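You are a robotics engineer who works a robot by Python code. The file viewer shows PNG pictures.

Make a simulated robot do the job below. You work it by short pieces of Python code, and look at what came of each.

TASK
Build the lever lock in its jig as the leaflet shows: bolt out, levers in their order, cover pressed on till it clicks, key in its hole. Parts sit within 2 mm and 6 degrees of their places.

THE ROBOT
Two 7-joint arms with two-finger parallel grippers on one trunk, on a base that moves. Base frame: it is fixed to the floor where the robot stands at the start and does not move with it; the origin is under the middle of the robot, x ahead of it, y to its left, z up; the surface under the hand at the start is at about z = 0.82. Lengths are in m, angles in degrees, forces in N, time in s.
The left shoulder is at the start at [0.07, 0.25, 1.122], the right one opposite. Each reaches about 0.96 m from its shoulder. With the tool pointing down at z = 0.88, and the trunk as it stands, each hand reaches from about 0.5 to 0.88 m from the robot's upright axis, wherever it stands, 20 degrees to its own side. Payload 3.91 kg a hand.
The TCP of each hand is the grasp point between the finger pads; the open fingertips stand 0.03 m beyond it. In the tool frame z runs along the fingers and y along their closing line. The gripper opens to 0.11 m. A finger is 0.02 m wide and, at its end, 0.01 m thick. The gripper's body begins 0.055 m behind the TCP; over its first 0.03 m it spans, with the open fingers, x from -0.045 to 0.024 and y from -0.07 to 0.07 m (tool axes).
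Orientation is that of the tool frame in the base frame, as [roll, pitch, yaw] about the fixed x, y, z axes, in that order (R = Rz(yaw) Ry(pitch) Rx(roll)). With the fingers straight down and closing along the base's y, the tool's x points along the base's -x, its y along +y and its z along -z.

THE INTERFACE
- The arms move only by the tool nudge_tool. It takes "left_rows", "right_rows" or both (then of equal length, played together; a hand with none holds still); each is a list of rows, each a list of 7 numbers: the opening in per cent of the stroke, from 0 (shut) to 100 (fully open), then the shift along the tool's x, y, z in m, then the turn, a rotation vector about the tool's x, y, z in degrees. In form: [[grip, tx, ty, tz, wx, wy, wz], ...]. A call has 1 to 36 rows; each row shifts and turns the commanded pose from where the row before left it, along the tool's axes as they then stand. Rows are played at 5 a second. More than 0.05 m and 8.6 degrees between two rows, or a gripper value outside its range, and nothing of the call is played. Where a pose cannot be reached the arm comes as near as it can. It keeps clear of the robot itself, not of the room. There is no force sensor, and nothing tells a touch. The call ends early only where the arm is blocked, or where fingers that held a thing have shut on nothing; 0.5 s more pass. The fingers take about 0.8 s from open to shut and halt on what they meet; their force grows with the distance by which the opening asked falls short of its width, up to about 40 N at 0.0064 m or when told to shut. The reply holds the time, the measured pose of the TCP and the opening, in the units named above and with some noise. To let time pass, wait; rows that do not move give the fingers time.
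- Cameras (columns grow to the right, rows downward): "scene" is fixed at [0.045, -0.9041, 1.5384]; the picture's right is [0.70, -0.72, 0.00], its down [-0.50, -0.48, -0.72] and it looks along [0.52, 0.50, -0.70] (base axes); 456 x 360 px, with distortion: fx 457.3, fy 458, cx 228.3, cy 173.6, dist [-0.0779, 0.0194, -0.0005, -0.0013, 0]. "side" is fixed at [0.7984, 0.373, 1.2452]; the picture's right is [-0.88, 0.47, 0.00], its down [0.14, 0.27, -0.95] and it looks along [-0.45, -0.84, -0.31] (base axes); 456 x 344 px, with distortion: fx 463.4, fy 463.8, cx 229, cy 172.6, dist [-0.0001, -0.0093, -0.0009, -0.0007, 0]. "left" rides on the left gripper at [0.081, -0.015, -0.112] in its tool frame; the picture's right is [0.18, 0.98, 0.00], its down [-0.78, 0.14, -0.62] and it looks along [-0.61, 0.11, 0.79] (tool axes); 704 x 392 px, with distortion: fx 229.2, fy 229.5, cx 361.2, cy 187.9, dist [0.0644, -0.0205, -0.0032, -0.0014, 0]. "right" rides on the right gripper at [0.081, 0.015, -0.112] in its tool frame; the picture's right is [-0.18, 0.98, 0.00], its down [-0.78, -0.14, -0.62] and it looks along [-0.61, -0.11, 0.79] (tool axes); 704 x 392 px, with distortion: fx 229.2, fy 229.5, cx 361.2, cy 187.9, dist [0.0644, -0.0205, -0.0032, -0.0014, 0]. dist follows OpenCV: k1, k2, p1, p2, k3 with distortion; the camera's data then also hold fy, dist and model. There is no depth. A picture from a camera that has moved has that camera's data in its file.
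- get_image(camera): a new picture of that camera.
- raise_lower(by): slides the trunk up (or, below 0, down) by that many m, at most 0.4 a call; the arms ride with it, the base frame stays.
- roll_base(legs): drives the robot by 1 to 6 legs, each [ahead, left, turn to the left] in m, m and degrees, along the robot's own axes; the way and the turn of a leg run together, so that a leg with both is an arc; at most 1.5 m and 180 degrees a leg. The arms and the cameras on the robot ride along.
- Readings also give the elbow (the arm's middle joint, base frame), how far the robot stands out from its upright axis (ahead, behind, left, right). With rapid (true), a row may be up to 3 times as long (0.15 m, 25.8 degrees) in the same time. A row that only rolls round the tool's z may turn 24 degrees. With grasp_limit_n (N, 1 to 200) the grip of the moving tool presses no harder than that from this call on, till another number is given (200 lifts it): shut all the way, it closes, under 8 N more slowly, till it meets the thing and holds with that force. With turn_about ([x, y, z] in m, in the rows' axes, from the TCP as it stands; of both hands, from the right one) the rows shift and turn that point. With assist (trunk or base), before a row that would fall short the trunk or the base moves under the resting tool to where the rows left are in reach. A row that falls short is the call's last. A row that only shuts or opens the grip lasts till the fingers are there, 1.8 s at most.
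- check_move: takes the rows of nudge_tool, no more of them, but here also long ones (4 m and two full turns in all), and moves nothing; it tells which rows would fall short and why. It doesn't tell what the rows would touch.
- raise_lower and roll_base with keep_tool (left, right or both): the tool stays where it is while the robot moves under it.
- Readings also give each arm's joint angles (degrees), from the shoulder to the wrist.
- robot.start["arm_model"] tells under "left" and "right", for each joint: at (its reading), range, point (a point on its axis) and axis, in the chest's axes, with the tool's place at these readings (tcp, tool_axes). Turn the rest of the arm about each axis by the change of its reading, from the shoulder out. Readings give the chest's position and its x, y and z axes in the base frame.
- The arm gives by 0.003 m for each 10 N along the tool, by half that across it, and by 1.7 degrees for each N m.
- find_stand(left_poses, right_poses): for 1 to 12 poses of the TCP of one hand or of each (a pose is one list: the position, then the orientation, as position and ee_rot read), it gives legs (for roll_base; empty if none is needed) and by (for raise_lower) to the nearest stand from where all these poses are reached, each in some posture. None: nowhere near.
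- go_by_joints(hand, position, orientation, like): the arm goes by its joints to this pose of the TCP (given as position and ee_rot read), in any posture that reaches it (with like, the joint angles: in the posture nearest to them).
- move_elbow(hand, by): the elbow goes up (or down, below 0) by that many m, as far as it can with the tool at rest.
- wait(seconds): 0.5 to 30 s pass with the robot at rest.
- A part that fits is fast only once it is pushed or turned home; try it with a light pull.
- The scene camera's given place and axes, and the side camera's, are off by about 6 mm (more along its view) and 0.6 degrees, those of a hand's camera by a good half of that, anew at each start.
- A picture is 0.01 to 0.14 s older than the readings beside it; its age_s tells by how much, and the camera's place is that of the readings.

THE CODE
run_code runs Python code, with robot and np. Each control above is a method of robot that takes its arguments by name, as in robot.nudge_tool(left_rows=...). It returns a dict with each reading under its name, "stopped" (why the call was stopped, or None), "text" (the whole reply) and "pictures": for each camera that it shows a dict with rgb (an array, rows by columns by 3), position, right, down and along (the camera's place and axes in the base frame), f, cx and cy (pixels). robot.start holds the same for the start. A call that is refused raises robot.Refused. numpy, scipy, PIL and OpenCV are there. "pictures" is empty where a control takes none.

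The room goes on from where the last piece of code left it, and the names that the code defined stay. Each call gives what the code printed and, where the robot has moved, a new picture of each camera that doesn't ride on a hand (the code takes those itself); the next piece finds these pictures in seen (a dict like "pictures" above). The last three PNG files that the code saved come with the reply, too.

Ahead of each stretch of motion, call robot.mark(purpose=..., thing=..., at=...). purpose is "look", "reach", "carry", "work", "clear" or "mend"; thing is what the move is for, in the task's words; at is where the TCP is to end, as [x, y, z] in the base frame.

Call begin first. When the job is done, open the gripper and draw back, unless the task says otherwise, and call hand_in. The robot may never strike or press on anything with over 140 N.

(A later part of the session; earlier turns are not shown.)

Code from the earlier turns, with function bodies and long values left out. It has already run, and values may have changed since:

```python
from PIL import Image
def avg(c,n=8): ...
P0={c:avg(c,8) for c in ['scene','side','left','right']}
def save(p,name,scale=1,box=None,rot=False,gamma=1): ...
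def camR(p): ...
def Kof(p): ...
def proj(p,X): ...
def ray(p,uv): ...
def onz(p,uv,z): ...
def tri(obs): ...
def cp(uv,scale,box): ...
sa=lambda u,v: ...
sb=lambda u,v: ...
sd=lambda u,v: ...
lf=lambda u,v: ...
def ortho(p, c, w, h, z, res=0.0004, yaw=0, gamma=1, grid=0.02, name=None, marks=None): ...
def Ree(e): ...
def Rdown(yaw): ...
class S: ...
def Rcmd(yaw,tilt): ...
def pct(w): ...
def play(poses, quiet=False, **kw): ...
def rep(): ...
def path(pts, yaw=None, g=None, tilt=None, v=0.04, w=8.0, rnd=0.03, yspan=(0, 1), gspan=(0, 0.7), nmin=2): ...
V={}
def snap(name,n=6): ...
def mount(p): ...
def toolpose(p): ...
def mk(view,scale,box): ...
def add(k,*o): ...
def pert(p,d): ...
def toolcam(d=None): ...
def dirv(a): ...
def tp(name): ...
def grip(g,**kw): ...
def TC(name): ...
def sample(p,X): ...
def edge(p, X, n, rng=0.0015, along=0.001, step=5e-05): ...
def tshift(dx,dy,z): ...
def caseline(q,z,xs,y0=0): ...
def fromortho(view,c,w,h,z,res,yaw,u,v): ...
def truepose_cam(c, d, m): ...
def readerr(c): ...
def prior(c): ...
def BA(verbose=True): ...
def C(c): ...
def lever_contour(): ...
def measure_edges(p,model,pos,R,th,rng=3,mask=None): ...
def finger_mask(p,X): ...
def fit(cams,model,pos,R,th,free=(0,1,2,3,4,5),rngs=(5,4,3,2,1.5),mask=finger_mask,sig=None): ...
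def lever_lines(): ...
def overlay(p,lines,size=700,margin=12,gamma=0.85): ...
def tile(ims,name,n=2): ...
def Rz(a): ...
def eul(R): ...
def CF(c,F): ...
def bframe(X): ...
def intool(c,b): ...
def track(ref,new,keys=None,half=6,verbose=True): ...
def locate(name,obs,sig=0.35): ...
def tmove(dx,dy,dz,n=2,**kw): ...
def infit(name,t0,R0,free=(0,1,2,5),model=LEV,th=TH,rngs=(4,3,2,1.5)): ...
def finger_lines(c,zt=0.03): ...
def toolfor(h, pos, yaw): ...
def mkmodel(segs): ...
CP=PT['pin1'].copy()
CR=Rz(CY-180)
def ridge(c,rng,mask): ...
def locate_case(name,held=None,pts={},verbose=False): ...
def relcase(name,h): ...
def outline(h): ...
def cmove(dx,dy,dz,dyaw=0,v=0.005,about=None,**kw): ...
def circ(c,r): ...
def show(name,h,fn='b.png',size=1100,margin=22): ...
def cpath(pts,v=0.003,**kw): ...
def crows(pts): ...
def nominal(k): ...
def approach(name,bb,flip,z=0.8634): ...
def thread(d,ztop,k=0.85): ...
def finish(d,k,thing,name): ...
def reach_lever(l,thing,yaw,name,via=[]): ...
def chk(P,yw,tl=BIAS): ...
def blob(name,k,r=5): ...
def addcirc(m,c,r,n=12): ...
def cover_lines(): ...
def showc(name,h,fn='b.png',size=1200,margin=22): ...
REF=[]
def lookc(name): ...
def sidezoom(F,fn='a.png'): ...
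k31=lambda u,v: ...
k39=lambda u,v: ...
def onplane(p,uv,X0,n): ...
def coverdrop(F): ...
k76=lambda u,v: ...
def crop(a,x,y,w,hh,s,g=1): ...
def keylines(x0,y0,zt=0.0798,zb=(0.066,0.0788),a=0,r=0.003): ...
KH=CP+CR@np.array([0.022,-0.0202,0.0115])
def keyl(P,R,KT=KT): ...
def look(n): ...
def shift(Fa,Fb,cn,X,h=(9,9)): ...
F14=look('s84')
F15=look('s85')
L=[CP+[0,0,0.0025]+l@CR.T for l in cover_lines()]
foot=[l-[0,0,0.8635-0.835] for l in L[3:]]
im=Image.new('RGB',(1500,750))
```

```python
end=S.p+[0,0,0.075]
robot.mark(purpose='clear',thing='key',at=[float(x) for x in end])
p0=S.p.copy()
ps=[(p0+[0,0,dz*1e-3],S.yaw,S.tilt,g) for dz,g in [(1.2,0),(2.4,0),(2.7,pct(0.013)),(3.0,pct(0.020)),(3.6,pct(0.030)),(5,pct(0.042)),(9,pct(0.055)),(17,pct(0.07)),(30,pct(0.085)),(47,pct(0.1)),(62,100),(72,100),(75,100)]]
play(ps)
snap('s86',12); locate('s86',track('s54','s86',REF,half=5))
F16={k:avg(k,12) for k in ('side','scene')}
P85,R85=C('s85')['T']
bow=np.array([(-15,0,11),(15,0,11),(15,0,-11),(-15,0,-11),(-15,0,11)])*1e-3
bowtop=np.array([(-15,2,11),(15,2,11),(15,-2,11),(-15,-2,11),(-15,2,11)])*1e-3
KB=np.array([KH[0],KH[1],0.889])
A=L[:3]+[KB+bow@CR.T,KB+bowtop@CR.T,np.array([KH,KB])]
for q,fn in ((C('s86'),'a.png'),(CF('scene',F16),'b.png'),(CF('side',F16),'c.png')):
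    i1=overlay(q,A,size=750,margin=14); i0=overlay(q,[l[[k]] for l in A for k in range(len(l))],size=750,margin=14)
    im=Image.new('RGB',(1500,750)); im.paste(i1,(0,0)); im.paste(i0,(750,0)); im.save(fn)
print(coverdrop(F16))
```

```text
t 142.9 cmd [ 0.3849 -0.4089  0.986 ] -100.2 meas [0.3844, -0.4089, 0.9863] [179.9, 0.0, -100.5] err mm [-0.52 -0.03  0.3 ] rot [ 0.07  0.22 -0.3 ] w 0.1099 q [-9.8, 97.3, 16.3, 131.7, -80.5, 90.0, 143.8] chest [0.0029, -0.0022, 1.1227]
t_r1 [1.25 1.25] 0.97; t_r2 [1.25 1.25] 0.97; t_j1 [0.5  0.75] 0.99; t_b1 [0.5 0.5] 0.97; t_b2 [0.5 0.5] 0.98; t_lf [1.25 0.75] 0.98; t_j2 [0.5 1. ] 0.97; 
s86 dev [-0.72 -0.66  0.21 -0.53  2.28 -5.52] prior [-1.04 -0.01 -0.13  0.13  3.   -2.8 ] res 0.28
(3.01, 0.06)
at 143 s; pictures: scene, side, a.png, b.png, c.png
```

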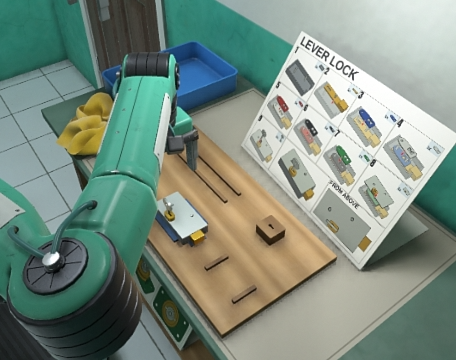

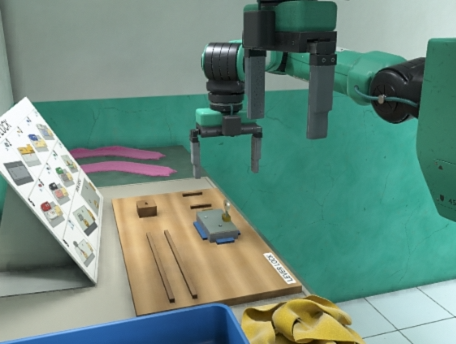

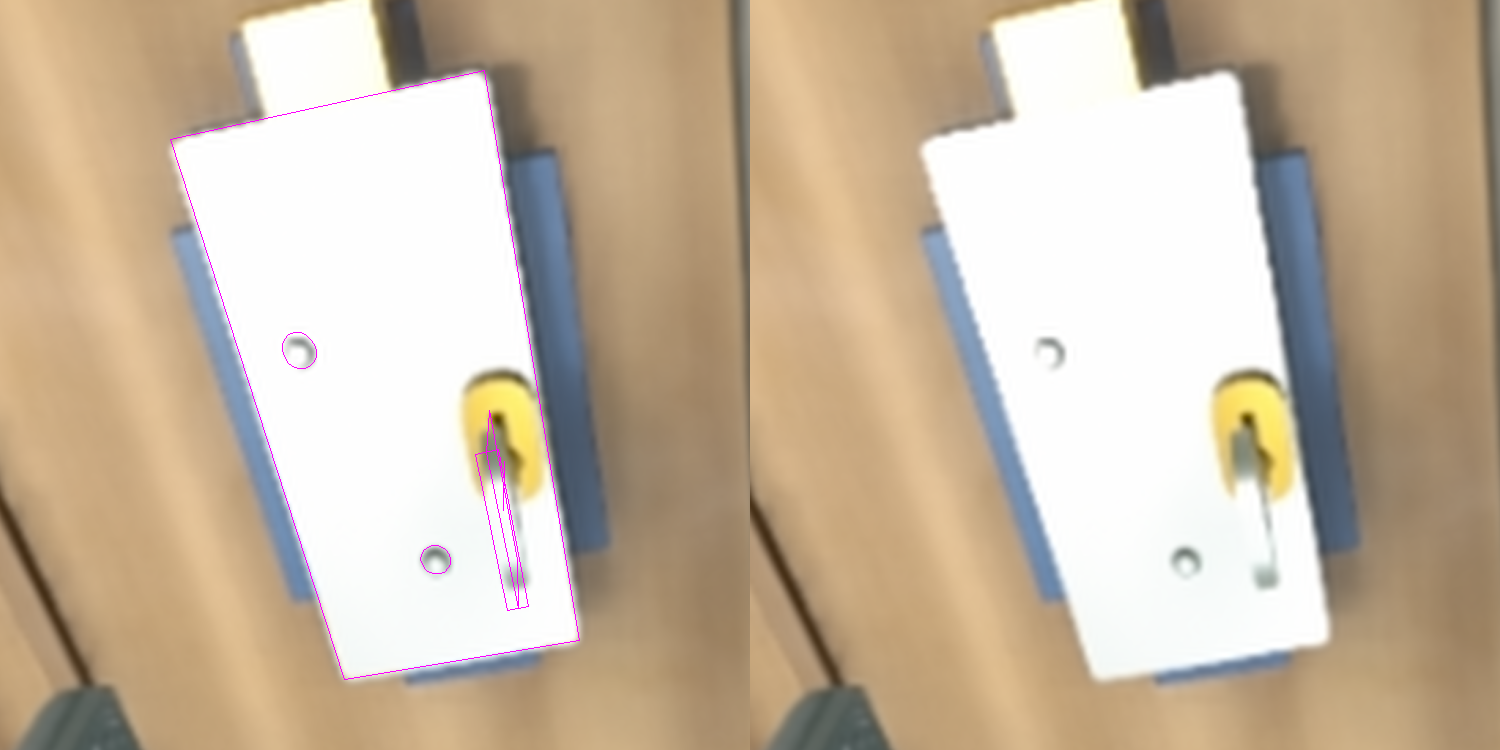

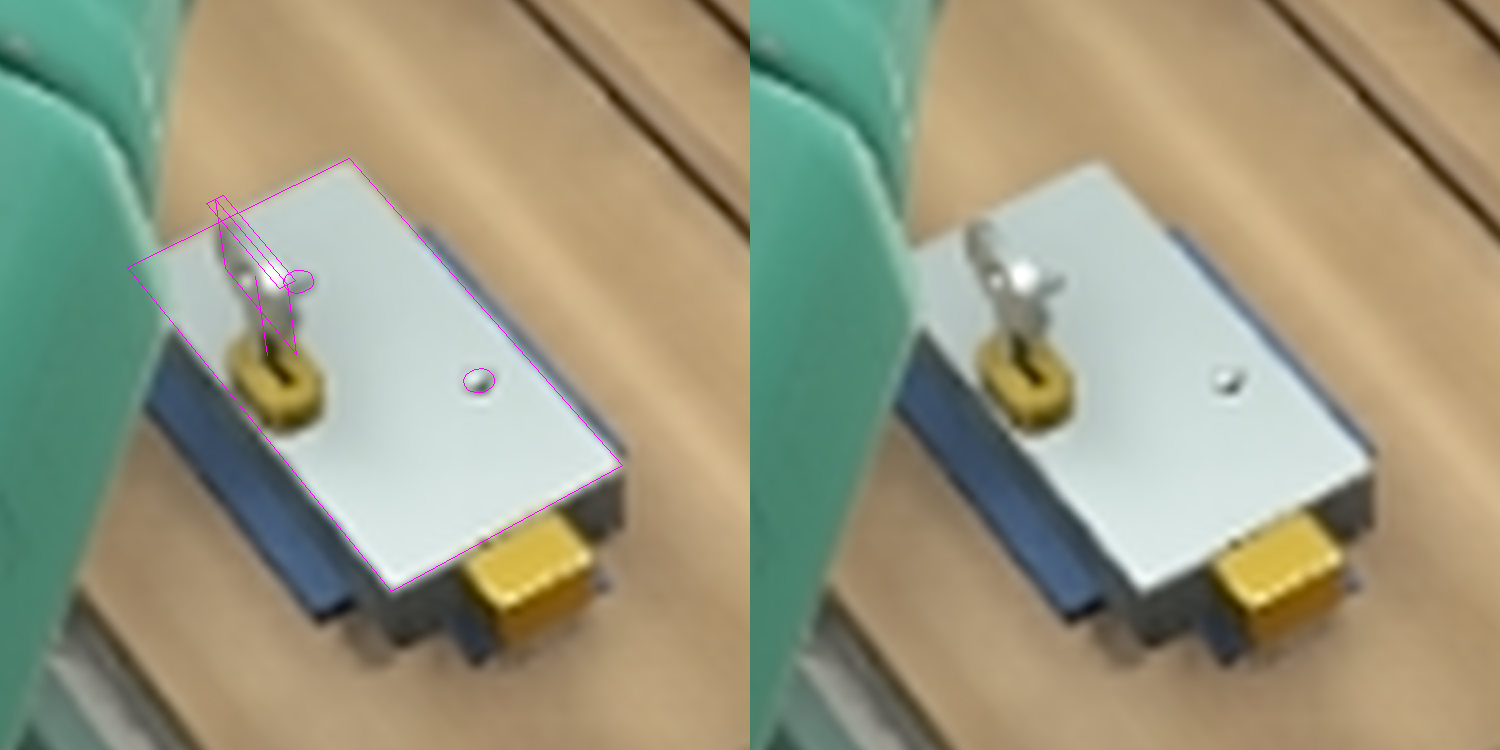

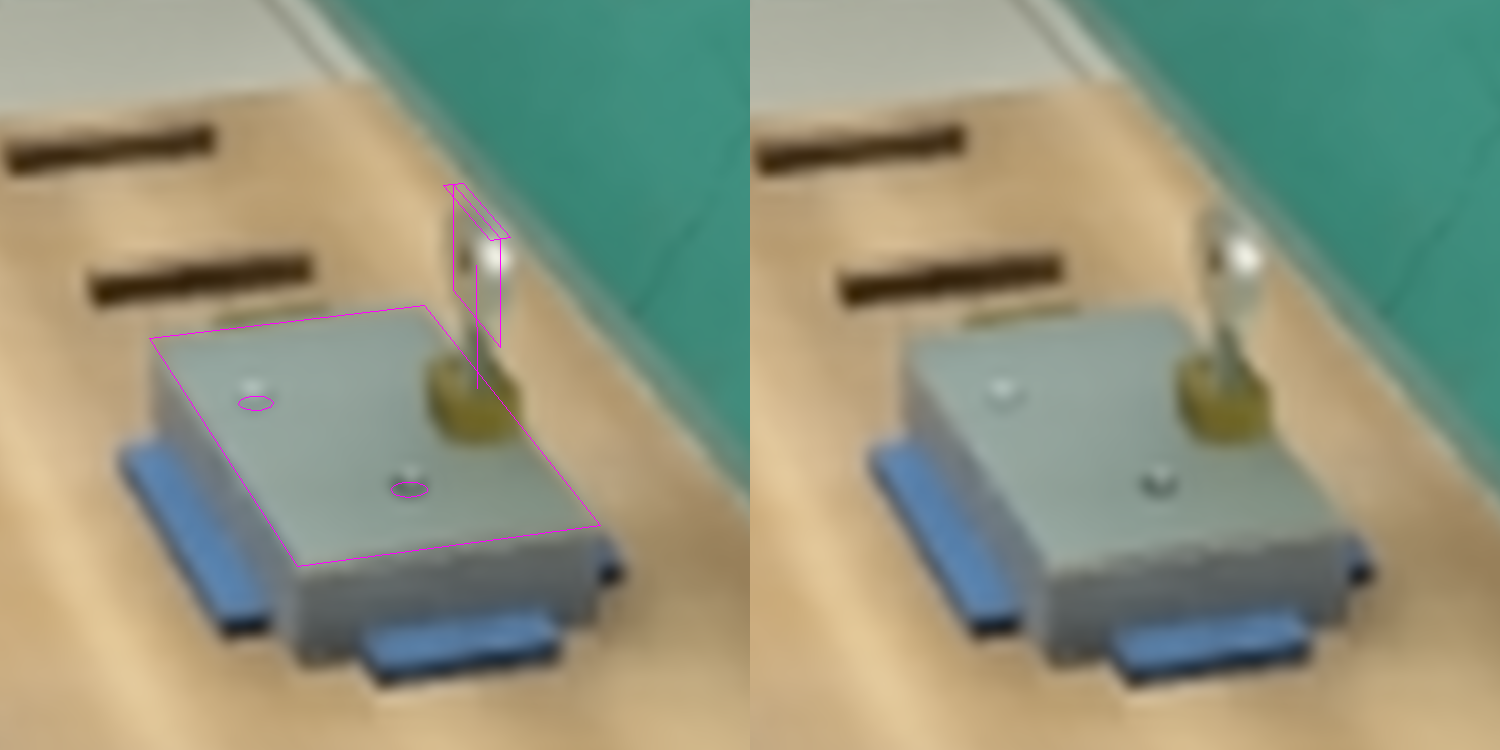

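```python
end=S.p+[0,0,0.06]
robot.mark(purpose='clear',thing='lever lock',at=[float(x) for x in end])
play(path([end],v=0.025))
F17={k:avg(k,10) for k in ('side','scene')}
print(coverdrop(F17))
for cn,fn in (('scene','a.png'),('side','b.png')):
    a=np.concatenate([np.asarray(P0[cn]['rgb'],float),np.asarray(F17[cn]['rgb'],float)],1); save(a,fn,scale=2)
im=Image.new('RGB',(1500,750))
for i,cn in enumerate(('scene','side')): im.paste(overlay(CF(cn,F17),[l[[k]] for l in A for k in range(len(l))],size=750,margin=14),(750*i,0))
im.save('c.png')
```

```text
t 144.3 cmd [ 0.3849 -0.4089  1.046 ] -100.2 meas [0.3855, -0.4072, 1.0481] [179.9, 0.0, -100.5] err mm [0.58 1.67 2.1 ] rot [ 0.07  0.22 -0.3 ] w 0.1099 q [-6.6, 100.9, 21.9, 129.3, -72.1, 94.6, 143.3] chest [0.0029, -0.0021, 1.1227]
(3.0, -0.57)
at 144 s; pictures: scene, side, a.png, b.png, c.png
```

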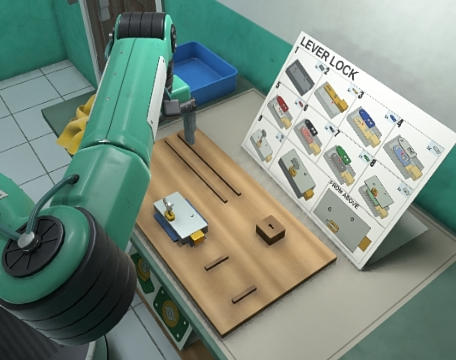

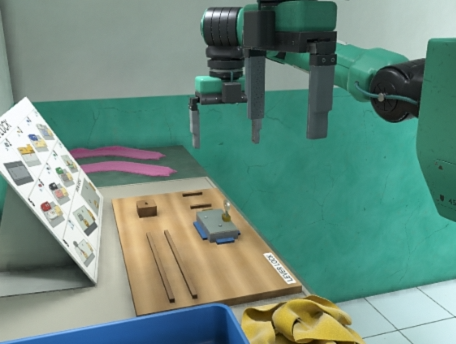

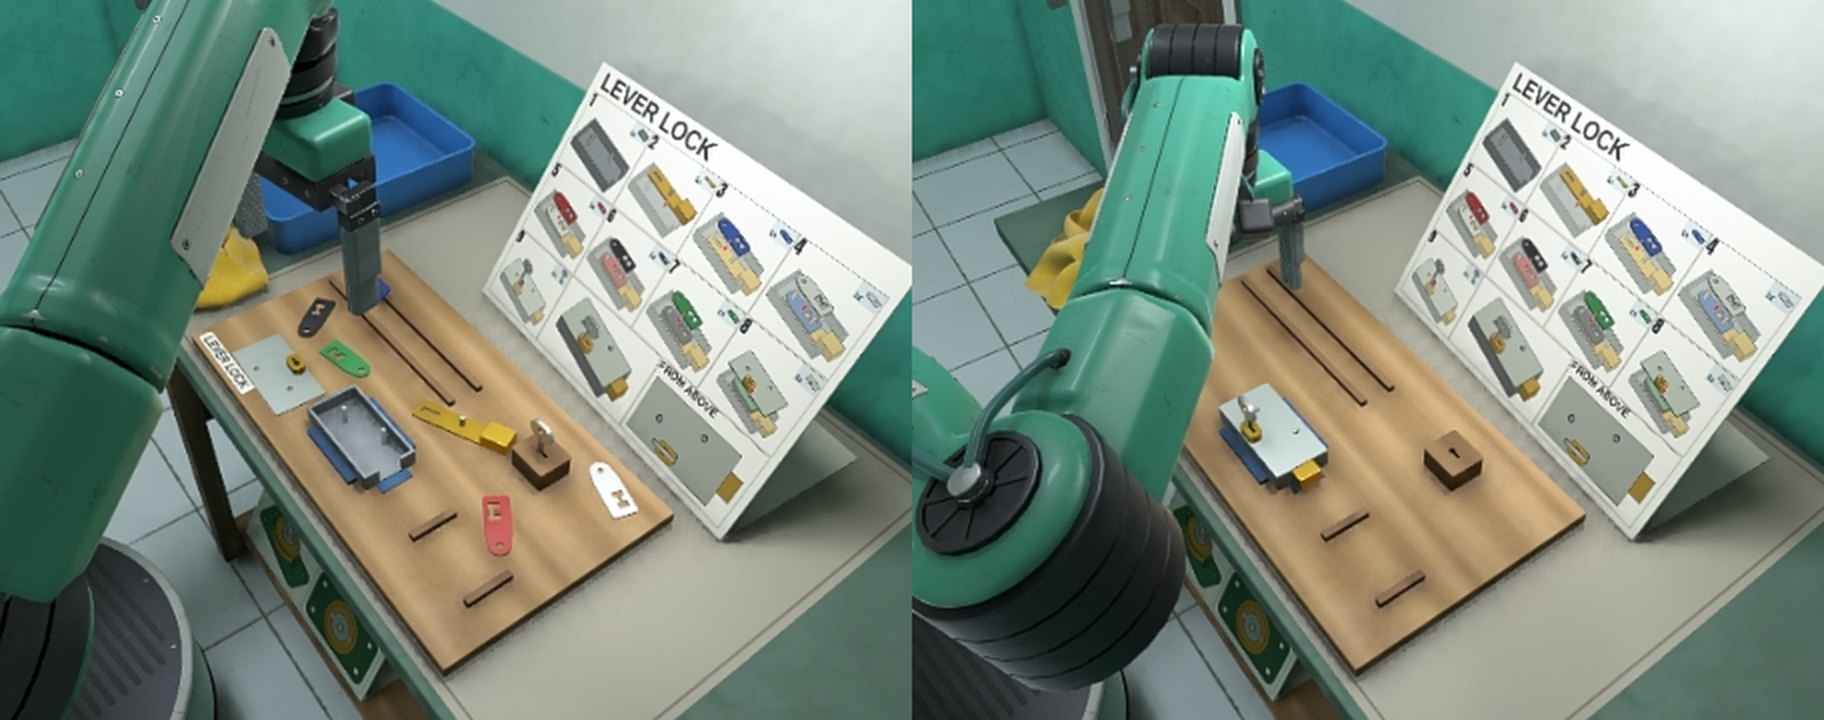

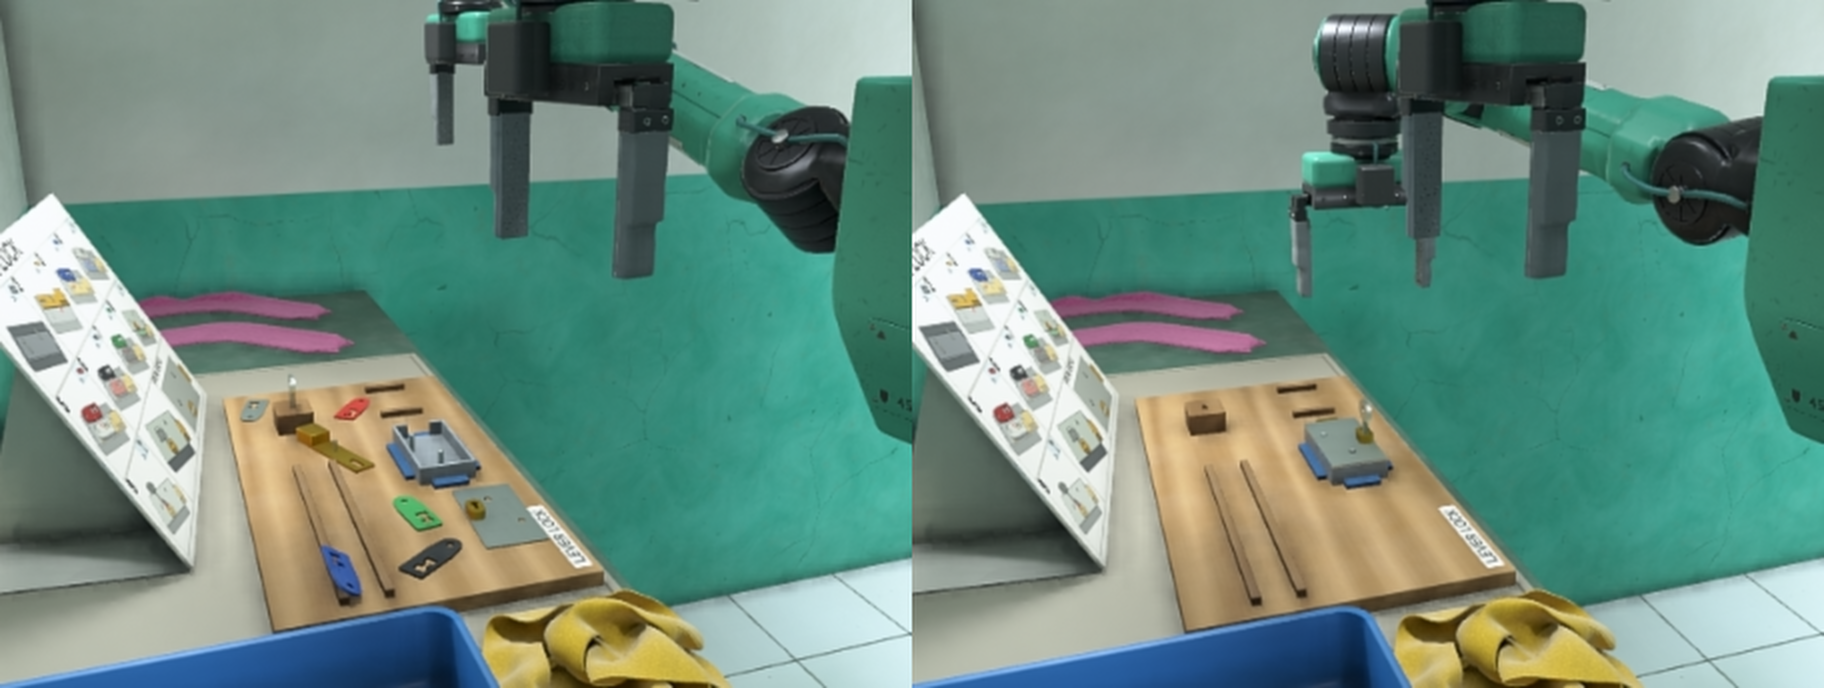

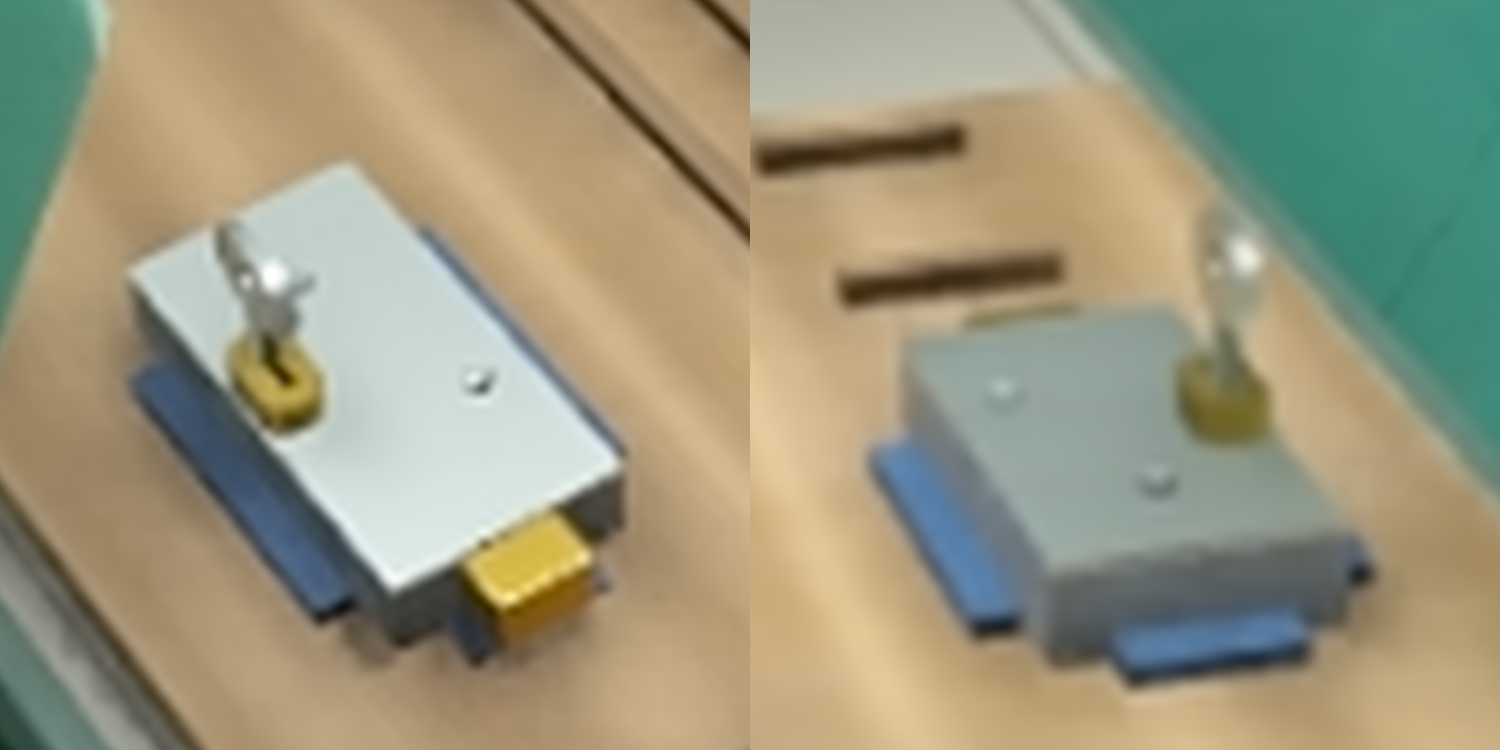

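Request:
hand_in()

```text
Handed in.
```

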